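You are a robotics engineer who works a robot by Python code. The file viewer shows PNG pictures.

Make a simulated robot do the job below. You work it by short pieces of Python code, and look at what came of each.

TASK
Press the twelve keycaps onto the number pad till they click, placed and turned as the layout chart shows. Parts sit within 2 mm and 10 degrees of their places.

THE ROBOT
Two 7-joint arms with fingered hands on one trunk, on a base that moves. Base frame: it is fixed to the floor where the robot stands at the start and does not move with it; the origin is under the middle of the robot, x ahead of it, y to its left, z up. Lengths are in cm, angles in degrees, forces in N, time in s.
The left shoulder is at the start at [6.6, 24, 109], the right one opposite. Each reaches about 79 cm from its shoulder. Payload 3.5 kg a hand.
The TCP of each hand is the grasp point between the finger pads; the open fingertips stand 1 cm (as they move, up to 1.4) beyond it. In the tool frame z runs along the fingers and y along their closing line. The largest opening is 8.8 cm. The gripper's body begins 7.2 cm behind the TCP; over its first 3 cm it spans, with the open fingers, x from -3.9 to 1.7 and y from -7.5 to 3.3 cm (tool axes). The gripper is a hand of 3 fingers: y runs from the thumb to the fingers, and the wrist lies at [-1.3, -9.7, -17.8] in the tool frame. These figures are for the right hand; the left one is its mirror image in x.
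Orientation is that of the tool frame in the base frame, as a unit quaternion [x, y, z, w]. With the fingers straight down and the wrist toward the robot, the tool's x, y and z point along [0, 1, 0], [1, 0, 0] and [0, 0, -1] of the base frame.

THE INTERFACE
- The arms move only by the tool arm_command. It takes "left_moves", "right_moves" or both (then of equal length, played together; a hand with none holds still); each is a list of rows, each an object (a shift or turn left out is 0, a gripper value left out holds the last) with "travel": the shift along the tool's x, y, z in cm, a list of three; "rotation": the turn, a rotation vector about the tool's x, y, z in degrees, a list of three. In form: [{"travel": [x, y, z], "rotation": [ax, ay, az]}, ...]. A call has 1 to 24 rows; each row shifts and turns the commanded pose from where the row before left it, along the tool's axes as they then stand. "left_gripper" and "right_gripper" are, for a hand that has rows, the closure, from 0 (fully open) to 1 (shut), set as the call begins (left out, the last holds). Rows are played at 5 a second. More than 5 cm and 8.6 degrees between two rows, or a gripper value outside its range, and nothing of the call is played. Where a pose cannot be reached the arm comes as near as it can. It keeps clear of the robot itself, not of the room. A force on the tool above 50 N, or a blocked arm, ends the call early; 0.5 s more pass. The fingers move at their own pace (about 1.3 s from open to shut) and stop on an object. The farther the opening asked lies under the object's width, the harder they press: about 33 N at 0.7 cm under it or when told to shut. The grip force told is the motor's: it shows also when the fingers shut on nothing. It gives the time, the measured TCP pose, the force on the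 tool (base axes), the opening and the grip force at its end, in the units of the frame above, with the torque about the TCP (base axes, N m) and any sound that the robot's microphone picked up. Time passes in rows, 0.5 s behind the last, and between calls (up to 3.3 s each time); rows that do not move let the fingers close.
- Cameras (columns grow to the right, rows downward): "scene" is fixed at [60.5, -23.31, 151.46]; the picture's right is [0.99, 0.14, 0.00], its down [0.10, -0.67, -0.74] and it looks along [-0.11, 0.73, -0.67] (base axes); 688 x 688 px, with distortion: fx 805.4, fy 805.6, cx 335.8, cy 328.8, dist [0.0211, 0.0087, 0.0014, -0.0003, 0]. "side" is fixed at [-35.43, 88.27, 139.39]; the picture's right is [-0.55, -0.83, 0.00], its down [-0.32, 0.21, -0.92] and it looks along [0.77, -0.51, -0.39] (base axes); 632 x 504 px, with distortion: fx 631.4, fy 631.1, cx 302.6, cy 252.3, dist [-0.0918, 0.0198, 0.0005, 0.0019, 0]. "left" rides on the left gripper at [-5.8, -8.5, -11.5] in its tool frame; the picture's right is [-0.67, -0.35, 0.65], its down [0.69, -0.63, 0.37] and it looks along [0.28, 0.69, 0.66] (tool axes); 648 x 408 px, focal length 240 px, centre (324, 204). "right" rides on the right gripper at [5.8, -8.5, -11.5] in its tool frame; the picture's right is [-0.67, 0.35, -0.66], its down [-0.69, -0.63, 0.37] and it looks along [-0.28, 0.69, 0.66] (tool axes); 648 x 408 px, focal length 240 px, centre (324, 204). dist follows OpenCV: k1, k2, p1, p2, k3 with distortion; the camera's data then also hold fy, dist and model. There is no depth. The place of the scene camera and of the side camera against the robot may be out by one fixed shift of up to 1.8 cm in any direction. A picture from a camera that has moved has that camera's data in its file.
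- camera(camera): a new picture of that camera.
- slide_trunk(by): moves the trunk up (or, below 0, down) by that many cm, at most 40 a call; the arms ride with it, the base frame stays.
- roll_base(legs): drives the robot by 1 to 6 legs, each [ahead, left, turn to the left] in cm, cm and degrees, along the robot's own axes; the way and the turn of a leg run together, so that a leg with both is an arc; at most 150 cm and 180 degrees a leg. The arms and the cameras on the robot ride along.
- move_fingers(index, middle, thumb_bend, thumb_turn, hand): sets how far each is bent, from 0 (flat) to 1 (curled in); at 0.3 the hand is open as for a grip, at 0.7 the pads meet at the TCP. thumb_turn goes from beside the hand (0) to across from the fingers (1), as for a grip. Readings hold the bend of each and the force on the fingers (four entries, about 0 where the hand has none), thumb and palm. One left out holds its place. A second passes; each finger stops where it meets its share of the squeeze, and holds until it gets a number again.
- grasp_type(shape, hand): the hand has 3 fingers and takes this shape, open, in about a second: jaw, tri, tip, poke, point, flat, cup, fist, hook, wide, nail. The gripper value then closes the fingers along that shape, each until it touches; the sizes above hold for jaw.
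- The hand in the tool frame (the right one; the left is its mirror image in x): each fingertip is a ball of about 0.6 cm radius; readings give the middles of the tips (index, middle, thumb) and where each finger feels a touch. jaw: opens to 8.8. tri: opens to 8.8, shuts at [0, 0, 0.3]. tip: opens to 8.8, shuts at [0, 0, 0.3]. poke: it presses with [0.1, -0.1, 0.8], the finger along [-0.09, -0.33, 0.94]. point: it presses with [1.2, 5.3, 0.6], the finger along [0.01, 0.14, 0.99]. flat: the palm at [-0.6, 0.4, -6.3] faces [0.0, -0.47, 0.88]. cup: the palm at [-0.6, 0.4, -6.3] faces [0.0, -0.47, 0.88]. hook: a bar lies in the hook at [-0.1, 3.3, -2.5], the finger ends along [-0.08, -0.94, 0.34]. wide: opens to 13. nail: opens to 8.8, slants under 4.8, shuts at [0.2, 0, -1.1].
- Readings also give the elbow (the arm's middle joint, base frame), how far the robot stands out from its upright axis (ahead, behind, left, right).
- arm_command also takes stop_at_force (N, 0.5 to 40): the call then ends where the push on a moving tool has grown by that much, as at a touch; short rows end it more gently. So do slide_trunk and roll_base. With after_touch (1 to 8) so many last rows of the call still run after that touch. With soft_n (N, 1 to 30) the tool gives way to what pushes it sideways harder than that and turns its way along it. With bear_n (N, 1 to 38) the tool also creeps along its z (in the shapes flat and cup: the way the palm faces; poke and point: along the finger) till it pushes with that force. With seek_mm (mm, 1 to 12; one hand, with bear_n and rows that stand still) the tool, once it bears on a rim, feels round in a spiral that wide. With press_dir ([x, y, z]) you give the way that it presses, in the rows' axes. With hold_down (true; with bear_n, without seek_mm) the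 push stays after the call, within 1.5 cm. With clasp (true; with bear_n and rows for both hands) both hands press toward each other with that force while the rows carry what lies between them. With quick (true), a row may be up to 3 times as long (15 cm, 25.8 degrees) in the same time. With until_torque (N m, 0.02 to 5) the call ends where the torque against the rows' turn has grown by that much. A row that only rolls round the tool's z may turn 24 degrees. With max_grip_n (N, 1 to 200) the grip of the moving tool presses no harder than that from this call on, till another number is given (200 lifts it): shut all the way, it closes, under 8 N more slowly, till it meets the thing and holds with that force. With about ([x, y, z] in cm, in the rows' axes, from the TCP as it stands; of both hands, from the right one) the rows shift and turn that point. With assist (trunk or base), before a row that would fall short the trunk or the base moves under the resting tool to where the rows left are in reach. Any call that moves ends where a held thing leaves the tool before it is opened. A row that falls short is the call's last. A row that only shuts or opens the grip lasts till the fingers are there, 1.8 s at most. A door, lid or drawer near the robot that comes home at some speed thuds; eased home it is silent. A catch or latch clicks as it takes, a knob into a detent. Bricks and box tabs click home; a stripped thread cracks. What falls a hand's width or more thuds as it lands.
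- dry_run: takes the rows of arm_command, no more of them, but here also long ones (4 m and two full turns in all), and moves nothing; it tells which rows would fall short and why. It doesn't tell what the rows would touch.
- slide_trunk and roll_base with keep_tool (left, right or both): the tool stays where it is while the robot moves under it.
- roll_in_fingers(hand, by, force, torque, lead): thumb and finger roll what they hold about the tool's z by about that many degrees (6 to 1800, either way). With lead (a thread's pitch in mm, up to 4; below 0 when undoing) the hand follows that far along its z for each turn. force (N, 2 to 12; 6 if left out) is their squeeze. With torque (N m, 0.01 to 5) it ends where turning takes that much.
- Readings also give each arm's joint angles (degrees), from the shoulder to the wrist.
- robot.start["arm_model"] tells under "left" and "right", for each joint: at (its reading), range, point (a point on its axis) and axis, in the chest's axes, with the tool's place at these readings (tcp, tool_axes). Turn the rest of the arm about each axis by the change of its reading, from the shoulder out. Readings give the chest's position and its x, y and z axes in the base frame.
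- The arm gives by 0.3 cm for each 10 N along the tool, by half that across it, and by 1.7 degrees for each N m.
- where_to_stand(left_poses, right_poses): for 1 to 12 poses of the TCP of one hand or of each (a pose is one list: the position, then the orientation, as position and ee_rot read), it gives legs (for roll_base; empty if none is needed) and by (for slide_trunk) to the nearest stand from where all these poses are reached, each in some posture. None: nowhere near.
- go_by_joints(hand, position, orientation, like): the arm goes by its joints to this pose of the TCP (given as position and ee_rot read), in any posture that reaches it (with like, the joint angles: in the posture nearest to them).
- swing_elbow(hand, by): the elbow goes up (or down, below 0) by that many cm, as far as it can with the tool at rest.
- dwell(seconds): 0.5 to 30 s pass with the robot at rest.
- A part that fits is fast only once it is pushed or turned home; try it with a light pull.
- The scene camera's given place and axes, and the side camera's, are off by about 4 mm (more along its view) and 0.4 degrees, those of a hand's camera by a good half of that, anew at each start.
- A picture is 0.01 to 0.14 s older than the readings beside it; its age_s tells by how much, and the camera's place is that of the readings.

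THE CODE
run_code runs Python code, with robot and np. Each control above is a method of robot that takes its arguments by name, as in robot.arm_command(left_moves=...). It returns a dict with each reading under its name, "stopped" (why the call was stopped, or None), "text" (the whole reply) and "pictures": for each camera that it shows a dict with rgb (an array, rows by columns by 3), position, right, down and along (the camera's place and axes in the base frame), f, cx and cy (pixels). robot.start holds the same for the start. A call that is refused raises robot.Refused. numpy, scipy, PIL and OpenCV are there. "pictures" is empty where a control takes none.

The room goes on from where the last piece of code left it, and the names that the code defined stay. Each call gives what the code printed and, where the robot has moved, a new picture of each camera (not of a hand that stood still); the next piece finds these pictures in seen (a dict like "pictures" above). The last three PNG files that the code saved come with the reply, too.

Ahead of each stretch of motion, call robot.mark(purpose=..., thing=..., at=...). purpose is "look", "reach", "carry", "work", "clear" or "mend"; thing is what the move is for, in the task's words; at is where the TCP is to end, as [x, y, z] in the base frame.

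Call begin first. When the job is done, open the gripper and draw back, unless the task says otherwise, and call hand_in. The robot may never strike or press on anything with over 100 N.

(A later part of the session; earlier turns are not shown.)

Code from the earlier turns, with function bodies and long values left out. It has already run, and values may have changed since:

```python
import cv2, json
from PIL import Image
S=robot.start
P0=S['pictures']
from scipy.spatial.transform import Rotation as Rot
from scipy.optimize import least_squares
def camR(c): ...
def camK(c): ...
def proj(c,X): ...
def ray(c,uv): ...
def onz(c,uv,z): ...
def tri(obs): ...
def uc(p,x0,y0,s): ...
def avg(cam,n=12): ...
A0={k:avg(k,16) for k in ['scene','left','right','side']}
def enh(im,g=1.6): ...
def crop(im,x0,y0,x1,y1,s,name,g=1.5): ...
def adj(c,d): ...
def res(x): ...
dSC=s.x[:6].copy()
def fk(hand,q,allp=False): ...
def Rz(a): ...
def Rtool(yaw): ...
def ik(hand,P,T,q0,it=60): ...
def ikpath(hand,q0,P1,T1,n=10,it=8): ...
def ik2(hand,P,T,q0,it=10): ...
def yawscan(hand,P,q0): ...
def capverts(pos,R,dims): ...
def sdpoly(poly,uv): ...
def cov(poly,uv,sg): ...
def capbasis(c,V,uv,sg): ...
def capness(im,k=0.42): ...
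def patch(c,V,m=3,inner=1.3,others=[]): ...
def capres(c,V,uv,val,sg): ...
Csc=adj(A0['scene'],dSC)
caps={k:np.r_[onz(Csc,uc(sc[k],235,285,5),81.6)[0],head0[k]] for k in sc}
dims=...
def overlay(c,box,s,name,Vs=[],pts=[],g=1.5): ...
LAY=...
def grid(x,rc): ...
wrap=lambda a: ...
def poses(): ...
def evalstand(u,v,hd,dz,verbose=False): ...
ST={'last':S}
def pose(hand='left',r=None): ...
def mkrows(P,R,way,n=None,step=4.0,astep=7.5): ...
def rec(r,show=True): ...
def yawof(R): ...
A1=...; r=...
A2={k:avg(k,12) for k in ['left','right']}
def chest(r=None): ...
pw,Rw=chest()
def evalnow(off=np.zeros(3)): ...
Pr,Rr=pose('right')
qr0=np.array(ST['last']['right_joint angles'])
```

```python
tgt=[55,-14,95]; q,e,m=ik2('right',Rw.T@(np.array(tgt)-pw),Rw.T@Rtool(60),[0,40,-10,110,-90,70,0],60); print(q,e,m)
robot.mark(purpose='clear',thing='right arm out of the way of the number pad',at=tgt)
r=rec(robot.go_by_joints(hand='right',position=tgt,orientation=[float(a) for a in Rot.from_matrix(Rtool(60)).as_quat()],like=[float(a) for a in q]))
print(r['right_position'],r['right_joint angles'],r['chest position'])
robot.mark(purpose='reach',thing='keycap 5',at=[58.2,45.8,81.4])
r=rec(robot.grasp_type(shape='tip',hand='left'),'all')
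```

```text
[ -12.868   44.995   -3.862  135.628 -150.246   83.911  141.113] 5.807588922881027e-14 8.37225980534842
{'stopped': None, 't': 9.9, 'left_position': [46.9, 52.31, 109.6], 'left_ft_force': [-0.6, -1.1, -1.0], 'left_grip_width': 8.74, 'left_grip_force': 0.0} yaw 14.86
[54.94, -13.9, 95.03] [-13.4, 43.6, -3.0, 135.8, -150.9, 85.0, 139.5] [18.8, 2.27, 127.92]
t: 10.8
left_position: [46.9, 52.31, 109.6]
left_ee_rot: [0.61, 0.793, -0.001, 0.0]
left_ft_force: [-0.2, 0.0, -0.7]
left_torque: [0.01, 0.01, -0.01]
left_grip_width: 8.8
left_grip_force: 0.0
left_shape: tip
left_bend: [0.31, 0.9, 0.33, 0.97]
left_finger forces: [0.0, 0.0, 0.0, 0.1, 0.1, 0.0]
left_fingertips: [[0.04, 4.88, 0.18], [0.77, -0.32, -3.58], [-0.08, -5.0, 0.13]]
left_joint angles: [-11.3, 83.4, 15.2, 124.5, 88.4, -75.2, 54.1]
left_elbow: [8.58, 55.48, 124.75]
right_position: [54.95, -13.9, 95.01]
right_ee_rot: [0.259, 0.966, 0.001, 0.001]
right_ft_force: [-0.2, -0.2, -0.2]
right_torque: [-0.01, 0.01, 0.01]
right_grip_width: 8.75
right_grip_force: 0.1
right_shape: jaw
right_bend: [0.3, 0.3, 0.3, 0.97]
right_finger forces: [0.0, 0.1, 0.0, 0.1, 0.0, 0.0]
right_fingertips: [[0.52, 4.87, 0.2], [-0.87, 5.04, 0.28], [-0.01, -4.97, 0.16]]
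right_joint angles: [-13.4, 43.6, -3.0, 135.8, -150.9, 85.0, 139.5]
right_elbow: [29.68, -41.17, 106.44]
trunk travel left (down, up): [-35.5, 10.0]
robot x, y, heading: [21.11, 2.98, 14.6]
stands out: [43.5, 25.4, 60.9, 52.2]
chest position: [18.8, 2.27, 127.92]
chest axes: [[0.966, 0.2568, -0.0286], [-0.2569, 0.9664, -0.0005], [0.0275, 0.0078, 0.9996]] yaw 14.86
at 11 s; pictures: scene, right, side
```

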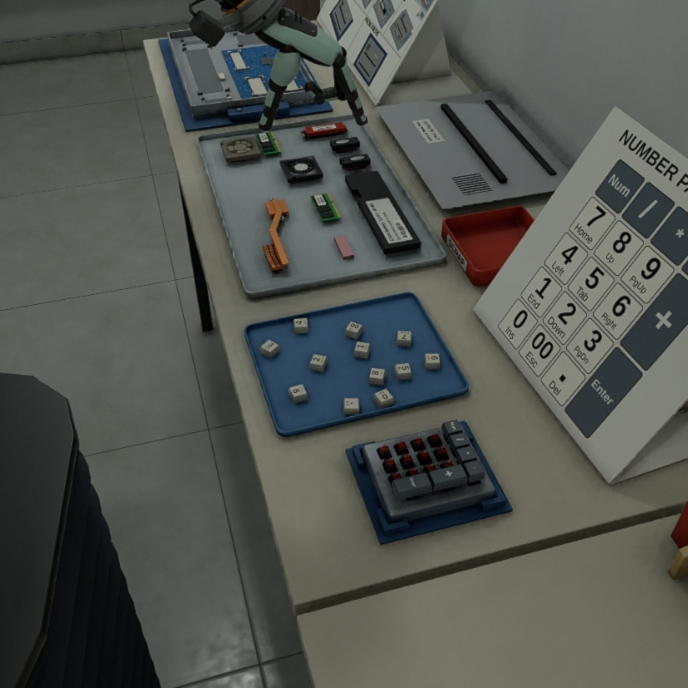

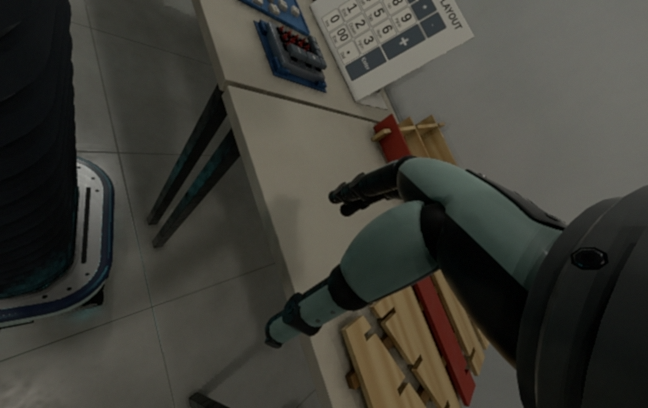

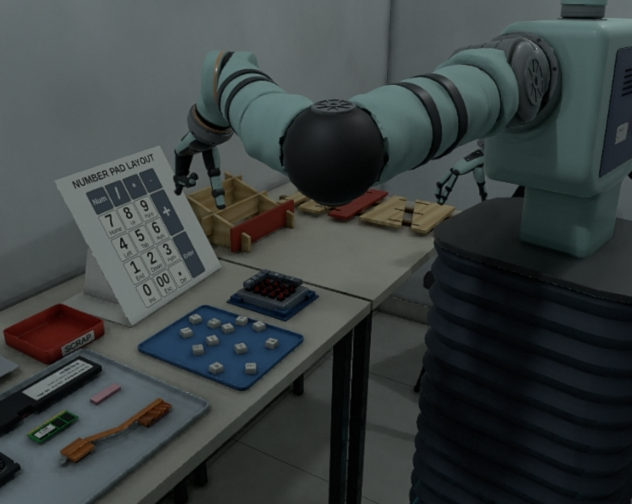

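```python
def smoothway(P,R,P1,R1,via=None,step=4.2,astep=8.0,nmin=1):
    """rows along a straight line or a curve through control points, with gentle ends"""
    ctrl=np.array([P]+(via or [])+[P1],float); rv=Rot.from_matrix(R.T@R1).as_rotvec() if not np.isscalar(R1) else None
    def bez(t):
        c=ctrl.copy()
        while len(c)>1: c=c[:-1]*(1-t)+c[1:]*t
        return c[0]
    for n in range(nmin,80):
        w=np.ones(n)
        if n>=4: w[0]=w[-1]=0.55
        ts=np.r_[0,np.cumsum(w)/w.sum()]
        Ps=[bez(t) for t in ts]
        if max(np.linalg.norm(np.diff(Ps,axis=0),axis=1))<=step and np.degrees(np.linalg.norm(rv))*np.diff(ts).max()<=astep: break
    return [(Ps[i],R@Rot.from_rotvec(rv*ts[i]).as_matrix(),1) for i in range(1,n+1)]
VIEWS=[]
def look(tag,n=8,scene=True):
    v={'tag':tag,'left':avg('left',n),'pose':pose(),'tips':np.array(ST['last']['left_fingertips']),'r':{k:b for k,b in ST['last'].items() if k!='pictures'}}
    if scene: v['scene']=avg('scene',n)
    VIEWS.append(v); return v
P,R=pose()
tg=caps['5'][:3]+[0,0,5]; yw=caps['5'][3]-90
rows=mkrows(P,R,smoothway(P,R,tg,Rtool(yw),via=[tg+[0,0,6]]))
print(len(rows),robot.dry_run(left_moves=rows)['text'])
r=rec(robot.arm_command(left_moves=rows,left_gripper=0.66),'all')
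print(tg,yw)
v=look('hover5')
crop(v['left']['rgb'],230,130,560,400,4,'a.png')
```

```text
12 every row is in reach
left fingertips at the last pose, as now bent (base frame): [[59.6, 41.1, 86.7], [58.8, 46.3, 90.5], [56.5, 50.6, 86.8]]
t: 13.8
left_position: [58.26, 45.83, 86.71]
left_ee_rot: [0.988, 0.156, -0.002, -0.001]
left_ft_force: [-0.3, 0.0, 0.1]
left_torque: [0.0, -0.03, -0.03]
left_grip_width: 2.85
left_grip_force: 0.0
left_shape: tip
left_bend: [0.56, 0.93, 0.59, 1.0]
left_finger forces: [0.1, 0.0, 0.1, 0.1, 0.0, 0.0]
left_fingertips: [[0.04, 2.18, 0.32], [0.74, -0.34, -4.0], [0.01, -2.07, 0.31]]
left_joint angles: [33.0, 43.2, -25.7, 60.1, 117.3, -93.9, -60.4]
left_elbow: [29.05, 48.18, 110.81]
right_position: [54.99, -13.92, 95.01]
right_ee_rot: [0.259, 0.966, 0.001, 0.001]
right_ft_force: [0.2, -0.1, 0.0]
right_torque: [0.02, -0.02, 0.02]
right_grip_width: 8.75
right_grip_force: 0.1
right_shape: jaw
right_bend: [0.3, 0.3, 0.3, 0.97]
right_finger forces: [0.1, 0.1, 0.0, 0.0, 0.0, 0.0]
right_fingertips: [[0.52, 4.87, 0.2], [-0.87, 5.04, 0.28], [-0.01, -4.97, 0.16]]
right_joint angles: [-13.5, 43.5, -3.1, 135.7, -151.0, 84.8, 139.4]
right_elbow: [29.77, -40.98, 106.19]
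left joints allow a turn about the tool's z of: [60.0, -230.0]
trunk travel left (down, up): [-35.5, 10.0]
robot x, y, heading: [21.11, 2.98, 14.6]
stands out: [53.3, 25.4, 49.4, 52.2]
chest position: [18.95, 2.19, 128.11]
chest axes: [[0.966, 0.2568, -0.0286], [-0.2569, 0.9664, -0.0002], [0.0276, 0.0075, 0.9996]] yaw -72.06
[58.195 45.799 86.6  ] -71.74636639840301
at 14 s; pictures: scene, left, side, a.png
```

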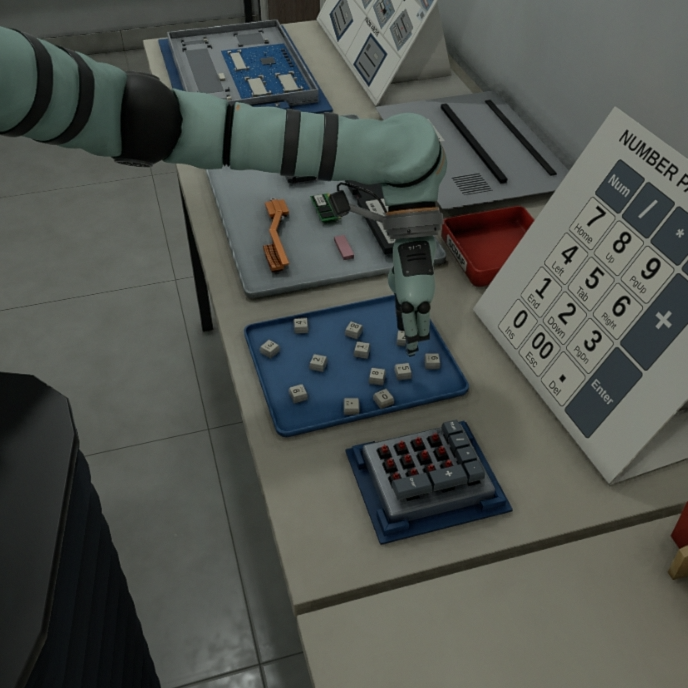

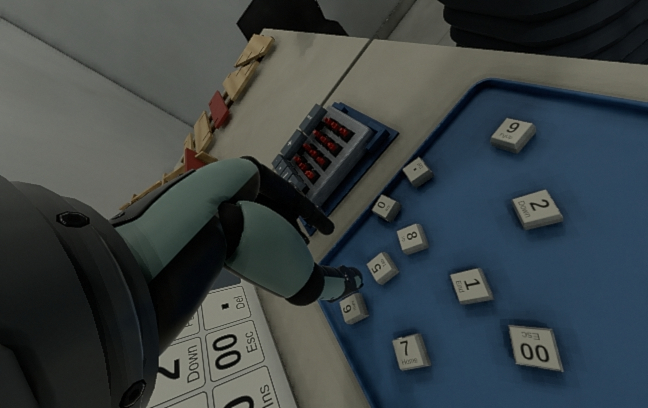

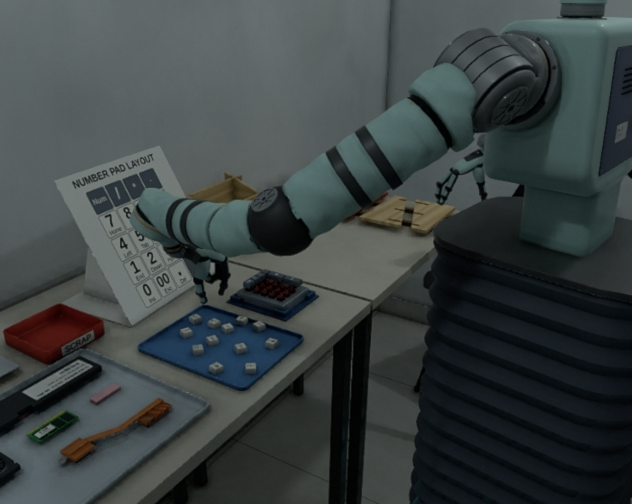

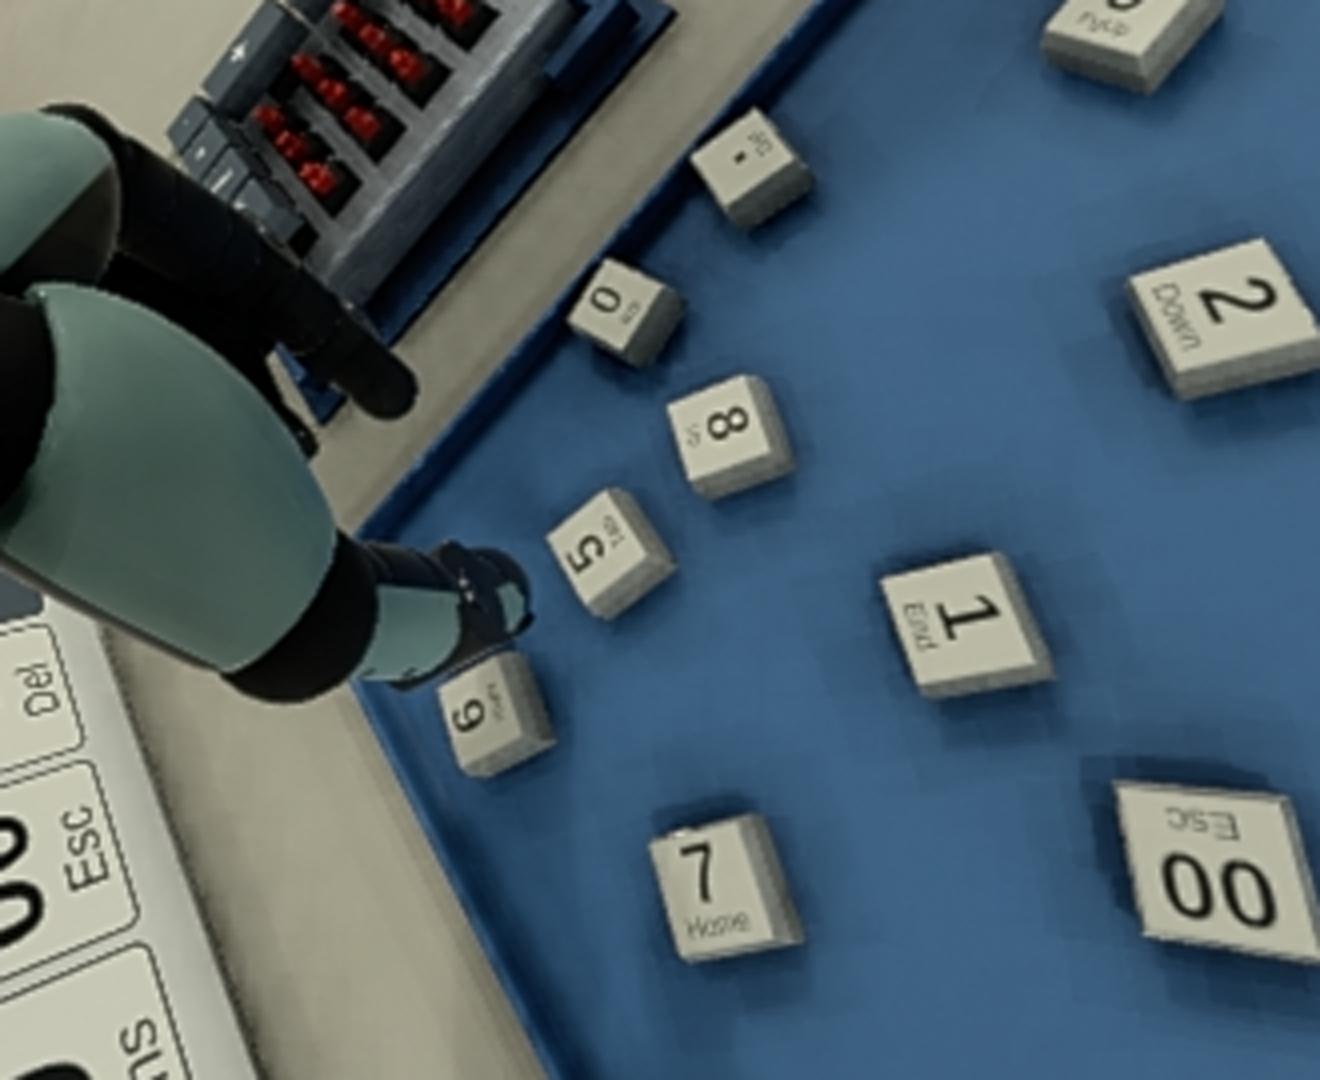

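```python
def handcam(c,Pose,he,dv=None):
    """hand camera corrected by he (tool frame shift, turn) and an optional per-view correction"""
    P,R=Pose; d=np.r_[R@he[:3],R@he[3:6]]
    c=adj(c,d)
    if dv is not None:
        Q=Rot.from_rotvec(np.radians(dv[3:6])).as_matrix()
        c=adj(c,np.r_[dv[:3]+(Q-np.eye(3))@(c['position']-P),dv[3:6]])
    return c
def toolpose_from_cam(c,hand='left'):
    Pq,Rq=pose(hand,S); c0=P0[hand]
    Rtc=Rq.T@camR(c0).T; ptc=Rq.T@(c0['position']-Pq)
    R=camR(c).T@Rtc.T; return c['position']-R@ptc,R
for c,pp in ((v['left'],v['pose']),(P0['left'],pose('left',S))):
    print(pp[1].T@(c['position']-pp[0]),(pp[1].T@camR(c).T).T.ravel(),c['f'])
keys=list(LAY)
def fitcap2d(c,x,dims,sg,others=[],ch=None,mask=None,m=2.5):
    """shift the cap's model in the picture; gives pixel of its top middle, yaw and misfit"""
    ch=capness(c['rgb']) if ch is None else ch
    Rm=camR(c); dist=np.linalg.norm(x[:3]-c['position']); y=np.zeros(3)
    Vf=lambda y:capverts(x[:3]+(y[0]*Rm[0]+y[1]*Rm[1])*dist/c['f'],Rz(x[3]+y[2]),dims)
    for rep,mm in enumerate((m+2.5,m,m)):
        uv=patch(c,Vf(y),mm,inner=1.5 if rep else 3,others=others)
        if mask is not None: uv=uv[mask[uv[:,1],uv[:,0]]]
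        if len(uv)<60: return None
        s=least_squares(lambda y:capres(c,Vf(y),uv,ch[uv[:,1],uv[:,0]],sg*(1.6 if rep==0 else 1)),y,loss='soft_l1',f_scale=4,x_scale=[1,1,5],max_nfev=12); y=s.x
    return proj(c,Vf(y)[:4].mean(0))[0],x[3]+y[2],np.sqrt(np.mean(s.fun**2))
he=np.zeros(6)
LV=[{'tag':'A0','left':A0['left'],'pose':pose('left',S)},{'tag':'A1','left':A1['left'],'pose':toolpose_from_cam(A1['left'])},{'tag':'A2','left':A2['left'],'pose':toolpose_from_cam(A2['left'])},v]
for w in LV:
    c=w['left']; w['obs']={}
    for k in keys:
        if w is v and k=='3': continue
        o=fitcap2d(c,caps[k],dims,0.7)
        if o is None: continue
        w['obs'][k]=o; print(w['tag'],k,o[0]-proj(c,caps[k][:3])[0],round(o[1]-caps[k][3],1),round(o[2],1))
```

```text
[ -5.939  -8.436 -11.507] [-0.67  -0.347  0.656  0.685 -0.63   0.366  0.287  0.695  0.66 ] 239.9
[ -5.801  -8.734 -11.476] [-0.67  -0.351  0.654  0.687 -0.627  0.367  0.282  0.695  0.661] 239.9
A0 7 [0.35  0.797] -1.5 3.8
A0 8 [0.144 1.028] -0.5 4.1
A0 9 [0.222 1.205] -2.5 4.3
A0 4 [0.191 1.392] -2.3 3.3
A0 5 [0.243 1.088] -2.4 5.1
A0 6 [0.296 1.072] -3.2 3.2
A0 1 [0.192 1.001] 0.7 3.2
A0 2 [0.146 1.414] 1.6 3.3
A0 3 [-0.065  1.423] 1.0 4.5
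A0 0 [0.258 1.148] -0.0 4.9
A0 00 [0.233 0.943] 0.6 3.8
A0 . [-0.098  1.559] -2.5 4.8
A1 7 [0.621 2.259] -1.4 3.4
A1 8 [0.204 2.652] 1.4 3.8
A1 9 [0.045 3.395] -2.0 3.1
A1 4 [0.384 2.983] -2.2 3.8
A1 5 [0.927 2.22 ] 0.2 3.8
A1 6 [0.462 2.484] -2.2 4.0
A1 1 [0.376 2.619] 0.2 3.7
A1 2 [0.602 3.09 ] 2.1 3.1
A1 3 [0.092 3.234] -0.7 4.3
A1 0 [0.619 2.866] -1.7 4.1
A1 00 [0.675 2.415] 0.2 4.3
A1 . [0.439 3.127] 0.1 3.6
A2 7 [0.169 1.93 ] -1.7 4.2
A2 8 [-0.307  2.257] 1.5 3.8
A2 9 [-0.874  2.851] -1.5 4.0
A2 4 [-0.141  2.484] -2.7 3.3
A2 5 [0.355 1.91 ] -0.5 3.7
A2 6 [0.074 2.156] -2.0 3.8
A2 1 [-0.183  2.177] 0.2 3.1
A2 2 [0.029 2.584] 1.5 3.2
A2 3 [-0.733  2.584] -0.9 5.1
A2 0 [-0.071  2.5  ] -1.0 3.8
A2 00 [0.124 2.032] 0.4 3.3
A2 . [-0.315  2.71 ] -0.0 3.8
hover5 7 [ 2.518 -1.635] -0.4 5.7
hover5 8 [1.932 0.713] 1.6 4.6
hover5 9 [1.959 2.391] -2.1 5.4
hover5 5 [2.301 0.107] -1.4 3.9
hover5 6 [ 2.41  -0.765] -0.8 6.0
hover5 1 [2.161 0.207] 0.8 6.3
hover5 2 [2.259 1.538] 1.5 5.8
hover5 0 [1.974 0.412] -0.3 4.4
hover5 00 [ 1.843 -1.248] 1.1 5.9
hover5 . [1.629 1.367] -0.7 5.9
at 14 s; pictures: none, as the robot has not moved
```

```python
def rel(c,pp): return pp[1].T@(np.array(c['position'])-pp[0])
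print('start',rel(P0['left'],pose('left',S)),rel(A0['left'],pose('left',S)),rel(P0['right'],pose('right',S)),rel(A0['right'],pose('right',S)))
print('now',rel(r['pictures']['left'],pose()),rel(v['left'],pose()),rel(seen['left'],pose()))
print(r['pictures'].keys(), r['pictures']['left']['position'],v['left']['position'],seen['left']['position'])
for i in range(3):
    a=robot.camera(camera='left'); print(a['text'],a['taken'],a['pictures']['left']['position'],a['pictures']['left']['along'])
cr_=robot.camera(camera='right')['pictures']['right']; print(rel(cr_,pose('right')))
print(repr(r['left_position']),repr(r['left_ee_rot']))
pw,Rw=chest(); print(Rw@fk('left',r['left_joint angles'])[0]+pw, Rw@fk('right',r['right_joint angles'])[0]+pw, r['right_position'])
import os; print(os.listdir('.'))
```

```text
start [ -5.801  -8.734 -11.476] [ -5.801  -8.734 -11.476] [  6.064  -8.436 -11.487] [  6.064  -8.436 -11.487]
Traceback (most recent call last):
  File "code17", line 4, in <module>
    print('now',rel(r['pictures']['left'],pose()),rel(v['left'],pose()),rel(seen['left'],pose()))
                    ~~~~~~~~~~~~~^^^^^^^^
KeyError: 'left'
at 14 s; pictures: none, as the robot has not moved
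```

```python
print('now',rel(v['left'],pose()),rel(seen['left'],pose()))
print(r['pictures'].keys(), v['left']['position'],seen['left']['position'])
for i in range(3):
    a=robot.camera(camera='left'); print(a['text'],a['taken'],a['pictures']['left']['position'],a['pictures']['left']['along'])
cr_=robot.camera(camera='right')['pictures']['right']; print(rel(cr_,pose('right')))
print(repr(r['left_position']),repr(r['left_ee_rot']))
pw,Rw=chest(); print(Rw@fk('left',r['left_joint angles'])[0]+pw, Rw@fk('right',r['right_joint angles'])[0]+pw, r['right_position'])
print(rel(A2['left'],(np.array([46.83,52.52,109.55]),Rot.from_quat([.609,.793,-.001,0]).as_matrix())),rel(A1['left'],(np.array([46.89,52.47,109.57]),Rot.from_quat([.610,.793,-.001,0]).as_matrix())))
print(rel(A2['right'],(np.array([59.4,15.21,106.06]),Rot.from_quat([.610,.793,-.002,0]).as_matrix())),rel(A1['right'],(np.array([59.47,15.27,106.21]),Rot.from_quat([.610,.793,-.001,0]).as_matrix())))
```

```text
now [ -5.939  -8.436 -11.507] [ -5.939  -8.436 -11.507]
dict_keys([]) [50.06 52.01 98.26] [50.06 52.01 98.26]
taken  [50.06 52.01 98.26] [ 0.484 -0.572 -0.662]
taken  [50.06 52.01 98.26] [ 0.484 -0.572 -0.662]
taken  [50.06 52.01 98.26] [ 0.484 -0.572 -0.662]
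[  5.787  -8.637 -11.529]
[58.26, 45.83, 86.71] [0.988, 0.156, -0.002, -0.001]
[57.99  45.553 87.024] [ 54.874 -14.198  95.16 ] [54.99, -13.92, 95.01]
[ -5.773  -8.646 -11.539] [ -5.768  -8.746 -11.539]
[  5.925  -8.472 -11.548] [  5.981  -8.535 -11.534]
at 14 s; pictures: none, as the robot has not moved
```

```python
def vcam(w,he,dv=None): return handcam(w['left'],w['pose'],he,dv)
def fitdims(c,ks,dims,sg,X):
    ch=capness(c['rgb']); Rm=camR(c); base={}
    for k in ks:
        o=fitcap2d(c,X[k],dims,sg); base[k]=np.r_[onz(c,o[0],X[k][2])[0],o[1]]
    UV={k:patch(c,capverts(base[k][:3],Rz(base[k][3]),dims),3,2) for k in ks}
    f=lambda x:np.concatenate([capres(c,capverts(base[k][:3]+[x[4+3*i],x[5+3*i],0],Rz(base[k][3]+x[6+3*i]),x[:3]),UV[k],ch[UV[k][:,1],UV[k][:,0]],x[3]) for i,k in enumerate(ks)])
    s=least_squares(f,np.r_[dims,sg,np.zeros(3*len(ks))],loss='soft_l1',f_scale=4,x_scale=np.r_[.1,.1,.1,.1,[.1,.1,5]*len(ks)],max_nfev=15)
    return s.x[:4],np.sqrt(np.mean(s.fun**2)),[capverts(base[k][:3]+[s.x[4+3*i],s.x[5+3*i],0],Rz(base[k][3]+s.x[6+3*i]),s.x[:3]) for i,k in enumerate(ks)]
d,e,Vs=fitdims(v['left'],['9','2','1','00','7','8','5','.'],dims,0.7,caps); print(d,e)
_=overlay(v['left'],(385,105,575,265),7,'a.png',Vs)
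crop(v['left']['rgb'],480,105,560,165,16,'b.png')
crop(v['left']['rgb'],262,92,402,222,9,'c.png',2.2)
```

```text
[1.78  1.581 0.868 0.757] 4.516939682029853
at 14 s; pictures: a.png, b.png, c.png
```

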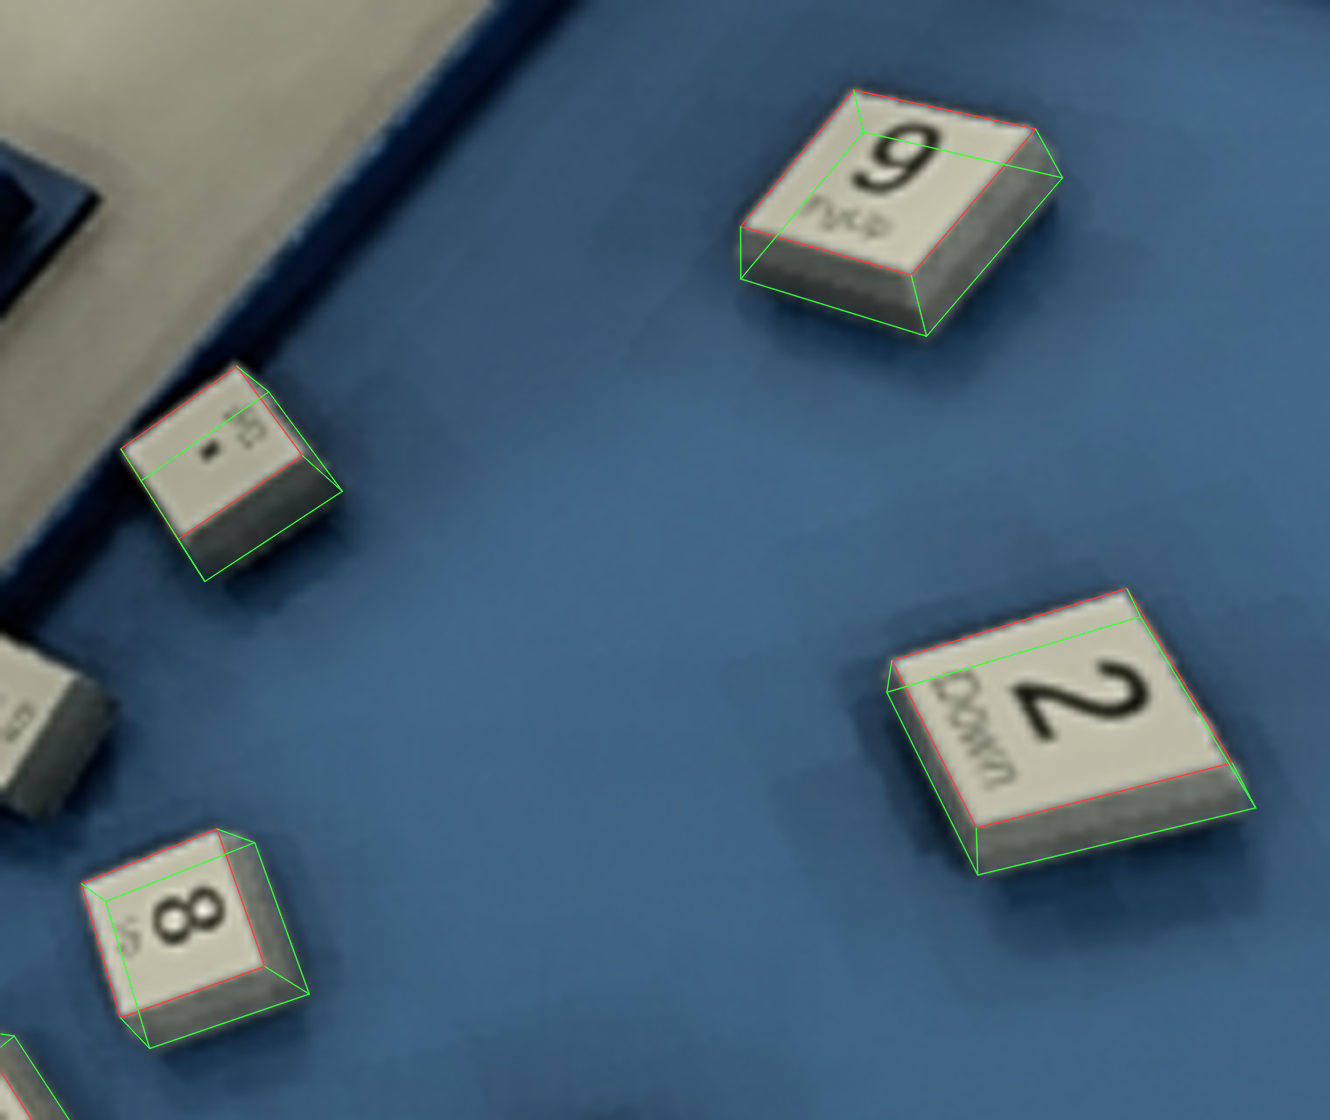

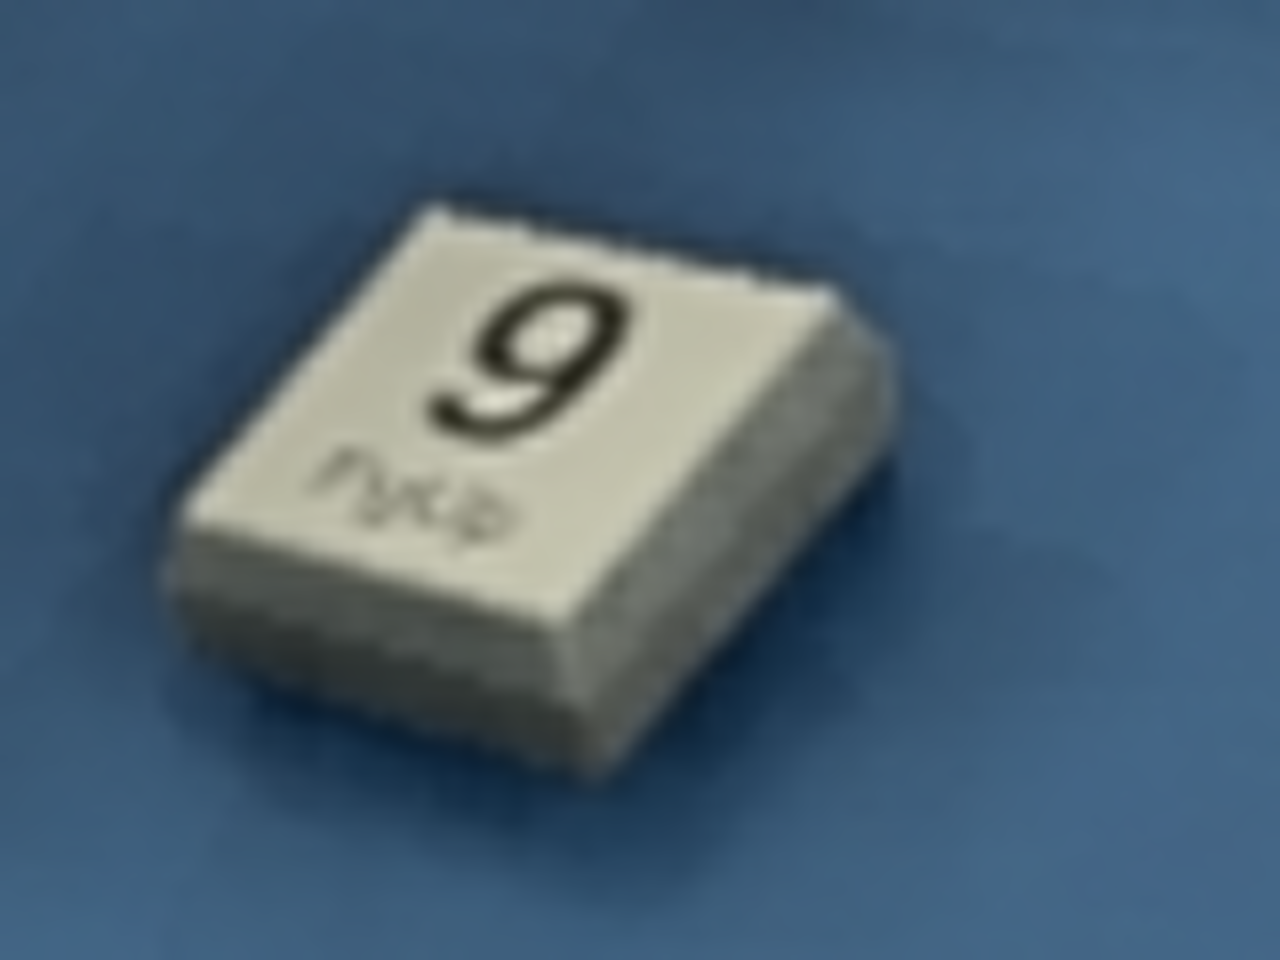

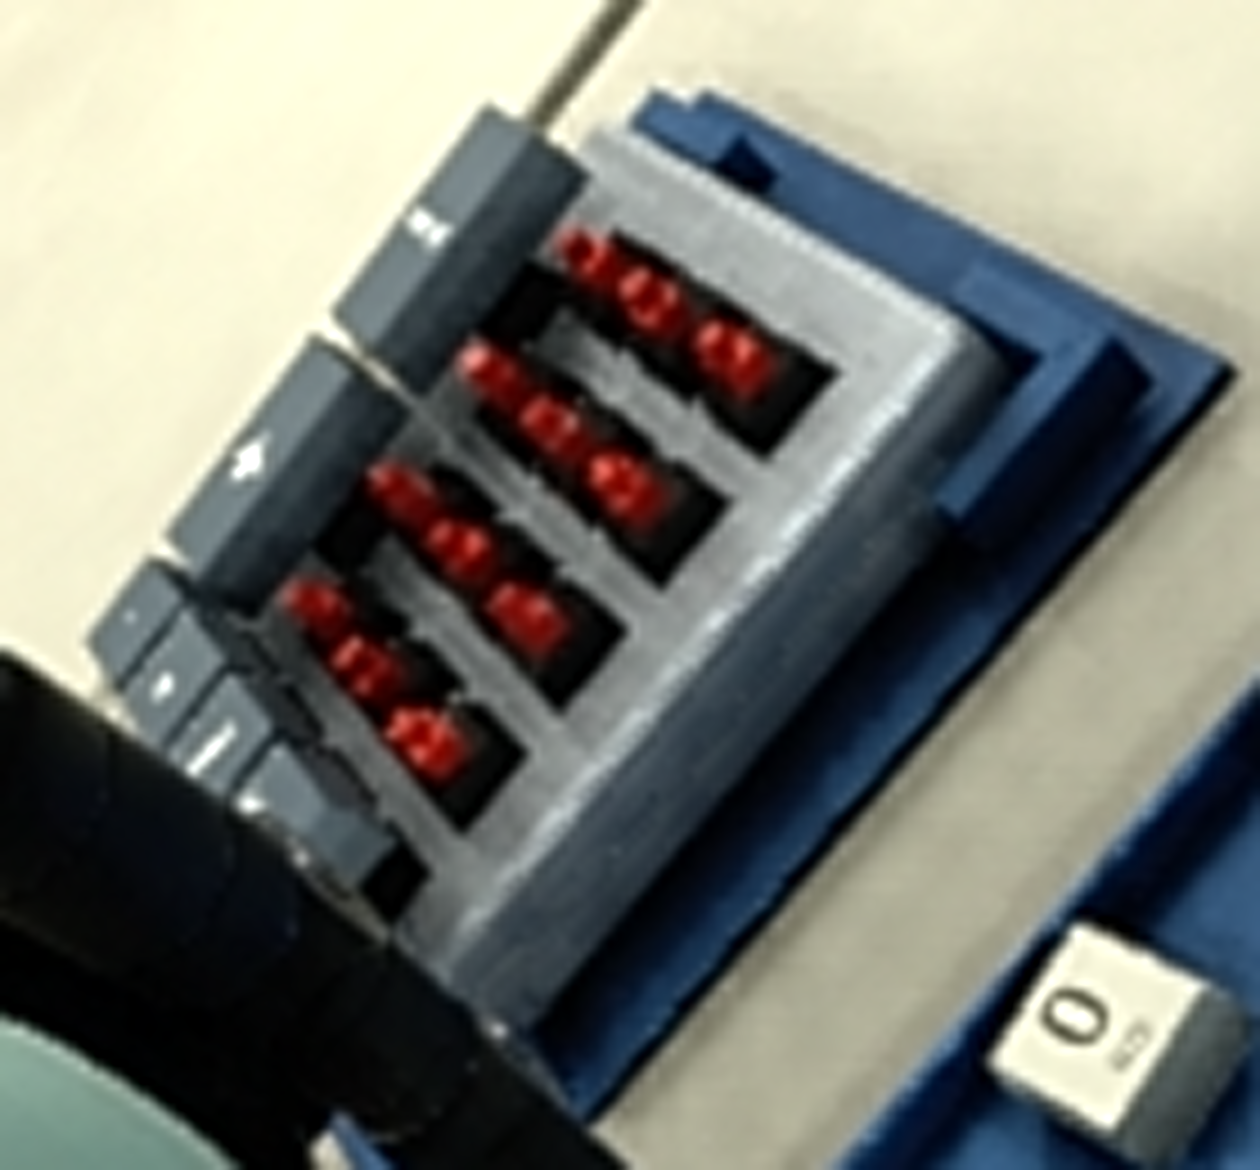

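```python
SQ=np.array([[1,1],[-1,1],[-1,-1],[1,-1]])/2
def capverts(pos,R,dims,lx=0):
    wb,wt,h,h1=dims; e=SQ*[lx,0]
    V=np.r_[np.c_[SQ*wt+e,np.zeros(4)],np.c_[SQ*wb+e,-h1*np.ones(4)],np.c_[SQ*wb+e,-h*np.ones(4)]]
    return V@R.T+pos
FACES=[[0,1,2,3]]+[[i,i+4,(i+1)%4+4,(i+1)%4] for i in range(4)]+[[i+4,i+8,(i+1)%4+8,(i+1)%4+4] for i in range(4)]
EDGES=[(i+o,(i+1)%4+o) for o in(0,4,8) for i in range(4)]+[(i,i+4) for i in range(8)]
def capres(c,V,uv,val,sg):
    B=capbasis(c,V,uv.astype(float),sg); co=np.linalg.solve(B.T@B+1e-3*np.eye(B.shape[1]),B.T@val)
    return B@co-val
def visible_edges(c,V):
    cen=V.mean(0); E=set()
    for f in FACES:
        n=np.cross(V[f[1]]-V[f[0]],V[f[2]]-V[f[0]]); n*=np.sign(n@(V[f].mean(0)-cen))
        if n@(np.array(c['position'])-V[f].mean(0))>0: E|={tuple(sorted((f[i],f[(i+1)%4]))) for i in range(4)}
    return E
def overlay(c,box,s,name,Vs=[],pts=[],g=1.5,lines=[]):
    x0,y0,x1,y1=box
    im=enh(cv2.resize(c['rgb'][y0:y1,x0:x1].astype(np.float32),None,fx=s,fy=s,interpolation=cv2.INTER_CUBIC),g).copy()
    T=lambda p:tuple(int(a) for a in np.round(((p-[x0,y0]+.5)*s-.5)*16))
    for V in Vs:
        p=proj(c,V)
        for a,b in visible_edges(c,V): cv2.line(im,T(p[a]),T(p[b]),(255,60,60) if a<4 and b<4 else (60,255,60),1,cv2.LINE_AA,4)
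    for L in lines:
        p=proj(c,L)
        for a,b in zip(p[:-1],p[1:]): cv2.line(im,T(a),T(b),(0,255,255),1,cv2.LINE_AA,4)
    for X in pts: cv2.circle(im,T(proj(c,X)[0]),40,(255,255,0),-1,cv2.LINE_AA,4)
    if name: Image.fromarray(im).save(name)
    return im
def fitdims(c,ks,dims,sg,X):
    ch=capness(c['rgb']); base={}
    for k in ks:
        o=fitcap2d(c,X[k],dims,sg); base[k]=np.r_[onz(c,o[0],X[k][2])[0],o[1]]
    UV={k:patch(c,capverts(base[k][:3],Rz(base[k][3]),dims),3,2) for k in ks}
    Vf=lambda x,i,k:capverts(base[k][:3]+[x[5+3*i],x[6+3*i],0],Rz(base[k][3]+x[7+3*i]),x[:4])
    f=lambda x:np.concatenate([capres(c,Vf(x,i,k),UV[k],ch[UV[k][:,1],UV[k][:,0]],x[4]) for i,k in enumerate(ks)])
    s=least_squares(f,np.r_[dims,sg,np.zeros(3*len(ks))],loss='soft_l1',f_scale=4,x_scale=np.r_[.1,.1,.1,.1,.1,[.1,.1,5]*len(ks)],max_nfev=15)
    return s.x[:5],np.sqrt(np.mean(s.fun**2)),[Vf(s.x,i,k) for i,k in enumerate(ks)]
dims=np.array([1.76,1.58,0.9,0.45])
d,e,Vs=fitdims(v['left'],['9','2','1','00','7','8','5','.'],dims,0.7,caps); print(d,e); dims=d[:4]
_=overlay(v['left'],(385,105,575,265),7,'a.png',Vs)
SCV={'cam':A0['scene'],'obs':{}}
for k in keys: SCV['obs'][k]=fitcap2d(Csc,caps[k],dims,0.8)
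def measure_caps(w,ks,he):
    c=vcam(w,he); w['obs']={}; ch=capness(c['rgb'])
    for k in ks:
        p=proj(c,caps[k][:3])[0]
        if (caps[k][:3]-c['position'])@c['along']<3 or not(22<p[0]<626 and 22<p[1]<386): continue
        o=fitcap2d(c,caps[k],dims,0.75,ch=ch)
        if o is not None: w['obs'][k]=o
for w in LV: measure_caps(w,keys,he)
del v['obs']['6']
for w in LV: w['dv']=np.zeros(6)
capz=81.6
def BA(LV,verbose=True):
    global he,dSC,capz,Csc
    n=len(LV); ks=list(caps)
    x0=np.r_[he,dSC,capz,np.concatenate([caps[k][:2] for k in ks]),np.concatenate([w['dv'] for w in LV])]; o=13+2*len(ks)
    def f(x):
        X={k:np.r_[x[13+2*i:15+2*i],x[12]] for i,k in enumerate(ks)}; r=[]
        c=adj(SCV['cam'],x[6:12]); kk=list(SCV['obs'])
        r.append(((proj(c,[X[k] for k in kk])-[SCV['obs'][k][0] for k in kk])/0.15).ravel())
        for i,w in enumerate(LV):
            dv=x[o+6*i:o+6*i+6]; c=vcam(w,x[:6],dv); kk=list(w['obs'])
            if kk: r.append(((proj(c,[X[k] for k in kk])-[w['obs'][k][0] for k in kk])/0.2).ravel())
            r.append(dv/[.07,.07,.06,.1,.1,.1])
        r.append(x[:6]/[.15,.15,.15,.2,.2,.2]); r.append(x[6:12]/[1,1,1,.3,.3,.3])
        return np.concatenate(r)
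    s=least_squares(f,x0,loss='soft_l1',f_scale=2); x=s.x
    he=x[:6]; dSC=x[6:12]; capz=x[12]; Csc=adj(A0['scene'],dSC)
    for i,k in enumerate(ks):
        ys=[w['obs'][k][1] for w in LV if k in w['obs']]+[SCV['obs'][k][1]]; ws=[3 if w['pose'][0][2]<95 else 1 for w in LV if k in w['obs']]+[1]
        caps[k]=np.r_[x[13+2*i:15+2*i],capz,np.average(ys,weights=ws)]
    for i,w in enumerate(LV): w['dv']=x[o+6*i:o+6*i+6]
    sdv=np.sqrt(np.diag(np.linalg.inv(s.jac.T@s.jac)))
    if verbose:
        print('he',he,sdv[:6],'\nsc',dSC,'capz',capz,sdv[12],'rms',np.sqrt(np.mean(s.fun**2)))
        for w in LV: print(w['tag'],w['dv'])
BA(LV)
for k in keys: print(k,caps[k])
```

```text
[1.77  1.574 0.968 0.45  0.637] 3.5805563161282494
he [-0.05   0.004 -0.018  0.047 -0.225 -0.011] [0.086 0.085 0.149 0.114 0.121 0.151] 
sc [-0.382  0.346 -0.867 -0.265  0.107  0.073] capz 81.34252331263139 0.18115389659623754 rms 0.6099321056458842
A0 [-0.042 -0.015 -0.031 -0.009  0.025  0.059]
A1 [ 0.05   0.011 -0.009 -0.002 -0.053  0.038]
A2 [-0.007  0.002  0.032 -0.025  0.016 -0.012]
hover5 [ 0.003  0.001  0.011  0.013  0.007 -0.082]
7 [ 57.67   51.541  81.343 271.498]
8 [ 55.018  44.462  81.343 177.124]
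9 [ 46.134  40.36   81.343 209.501]
4 [ 44.352  52.033  81.343 192.9  ]
5 [58.053 45.746 81.343 17.359]
6 [61.43  48.002 81.343  8.989]
1 [ 52.671  48.731  81.343 175.873]
2 [ 47.645  45.738  81.343 172.24 ]
3 [41.259 47.292 81.343 60.86 ]
0 [ 56.172  40.973  81.343 306.686]
00 [51.192 52.197 81.343 72.92 ]
. [52.618 39.242 81.343  7.391]
at 14 s; pictures: a.png
```

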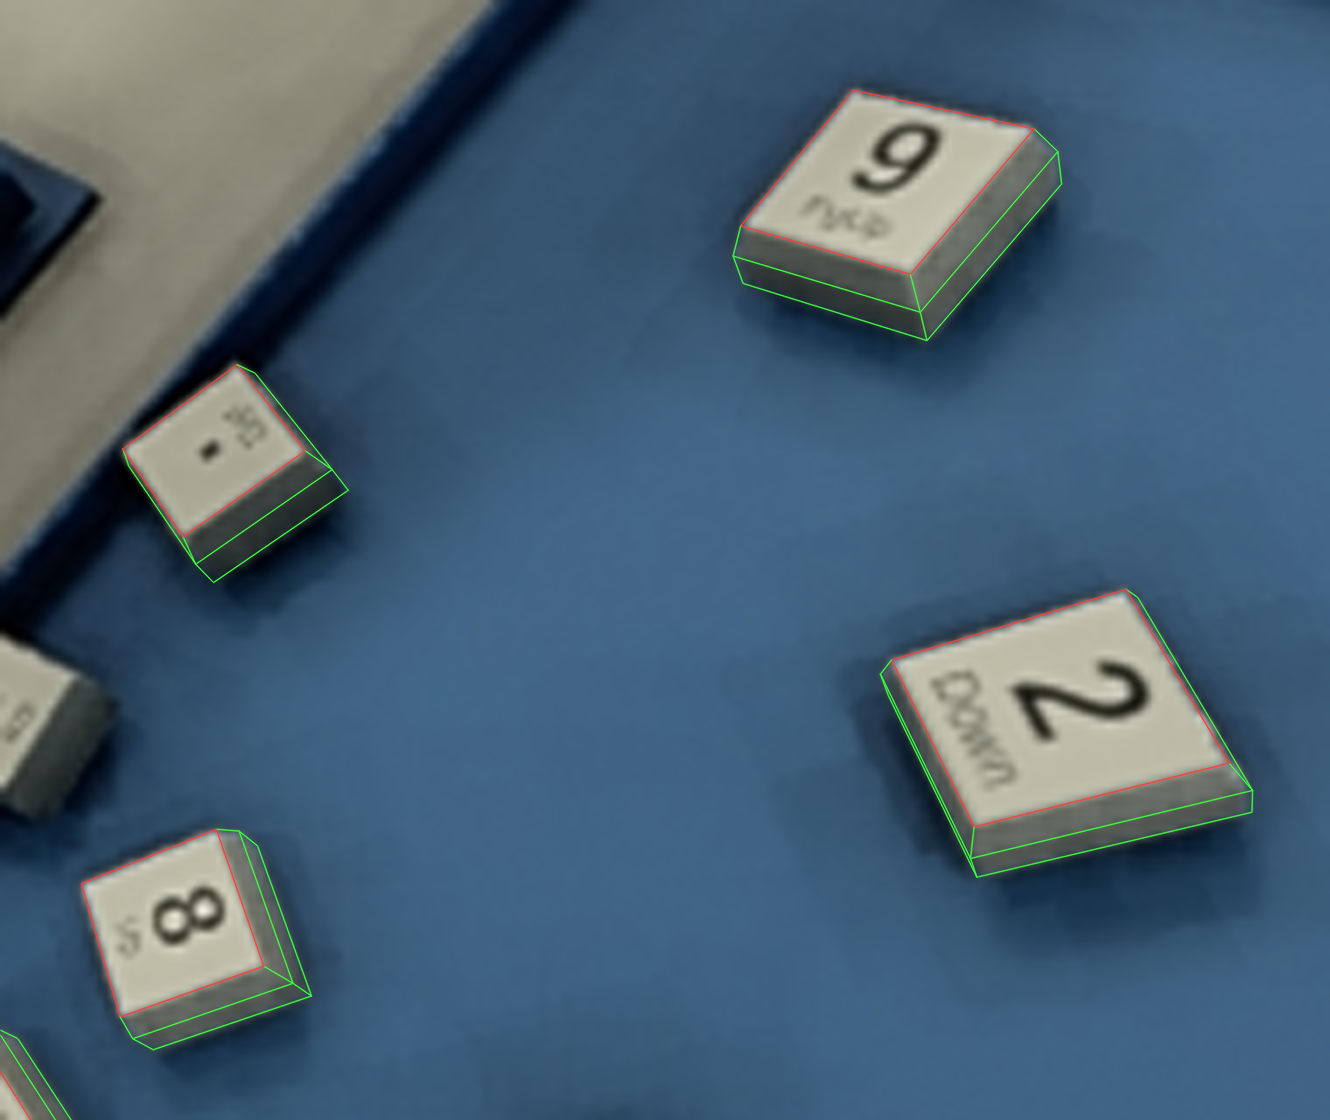

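```python
dims=np.array([1.8,1.6,1.0,0.46])
print(fitdims(vcam(v,he,v['dv']),['9','2','1','00','7','8','5','.'],dims,0.7,caps)[:2])
PTC=np.array([-5.8,-8.5,-11.5]); 
RTC=Rot.from_matrix([w['pose'][1].T@camR(w['left']).T for w in (LV[0],v)]).mean().as_matrix(); print(RTC.T)
def campose(c):
    R=camR(c).T@RTC.T; return np.array(c['position'])-R@PTC,R
def toolcam(c):
    d=dict(c); d['position']=PTC.copy(); d['right'],d['down'],d['along']=RTC.T; return adj(d,he)
def ballring(c,X,rad=0.6):
    d=X-c['position']; d/=np.linalg.norm(d); a=np.cross(d,[1,0,0]); a/=np.linalg.norm(a); b=np.cross(d,a)
    t=np.linspace(0,2*np.pi,40); return X+rad*(np.outer(np.cos(t),a)+np.outer(np.sin(t),b))
ct=toolcam(v['left'])
_=overlay(ct,(290,195,390,315),10,'a.png',lines=[ballring(ct,t) for t in v['tips']],g=3)
Pc,Rcam=campose(v['left']); print(Pc,yawof(Rcam),Rcam[:,2],pose()[0])
_=overlay(adj(v['scene'],dSC),(380,295,450,385),12,'b.png',lines=[ballring(Csc,Pc+Rcam@t) for t in v['tips']],g=2.5)
```

```text
(array([1.801, 1.599, 0.987, 0.453, 0.637]), np.float64(3.5700557728080087))
[[-0.67  -0.349  0.655]
 [ 0.686 -0.629  0.367]
 [ 0.284  0.695  0.66 ]]
[58.177 45.742 86.729] -71.9239342663261 [-0.003  0.001 -1.   ] [58.26 45.83 86.71]
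at 14 s; pictures: a.png, b.png
```

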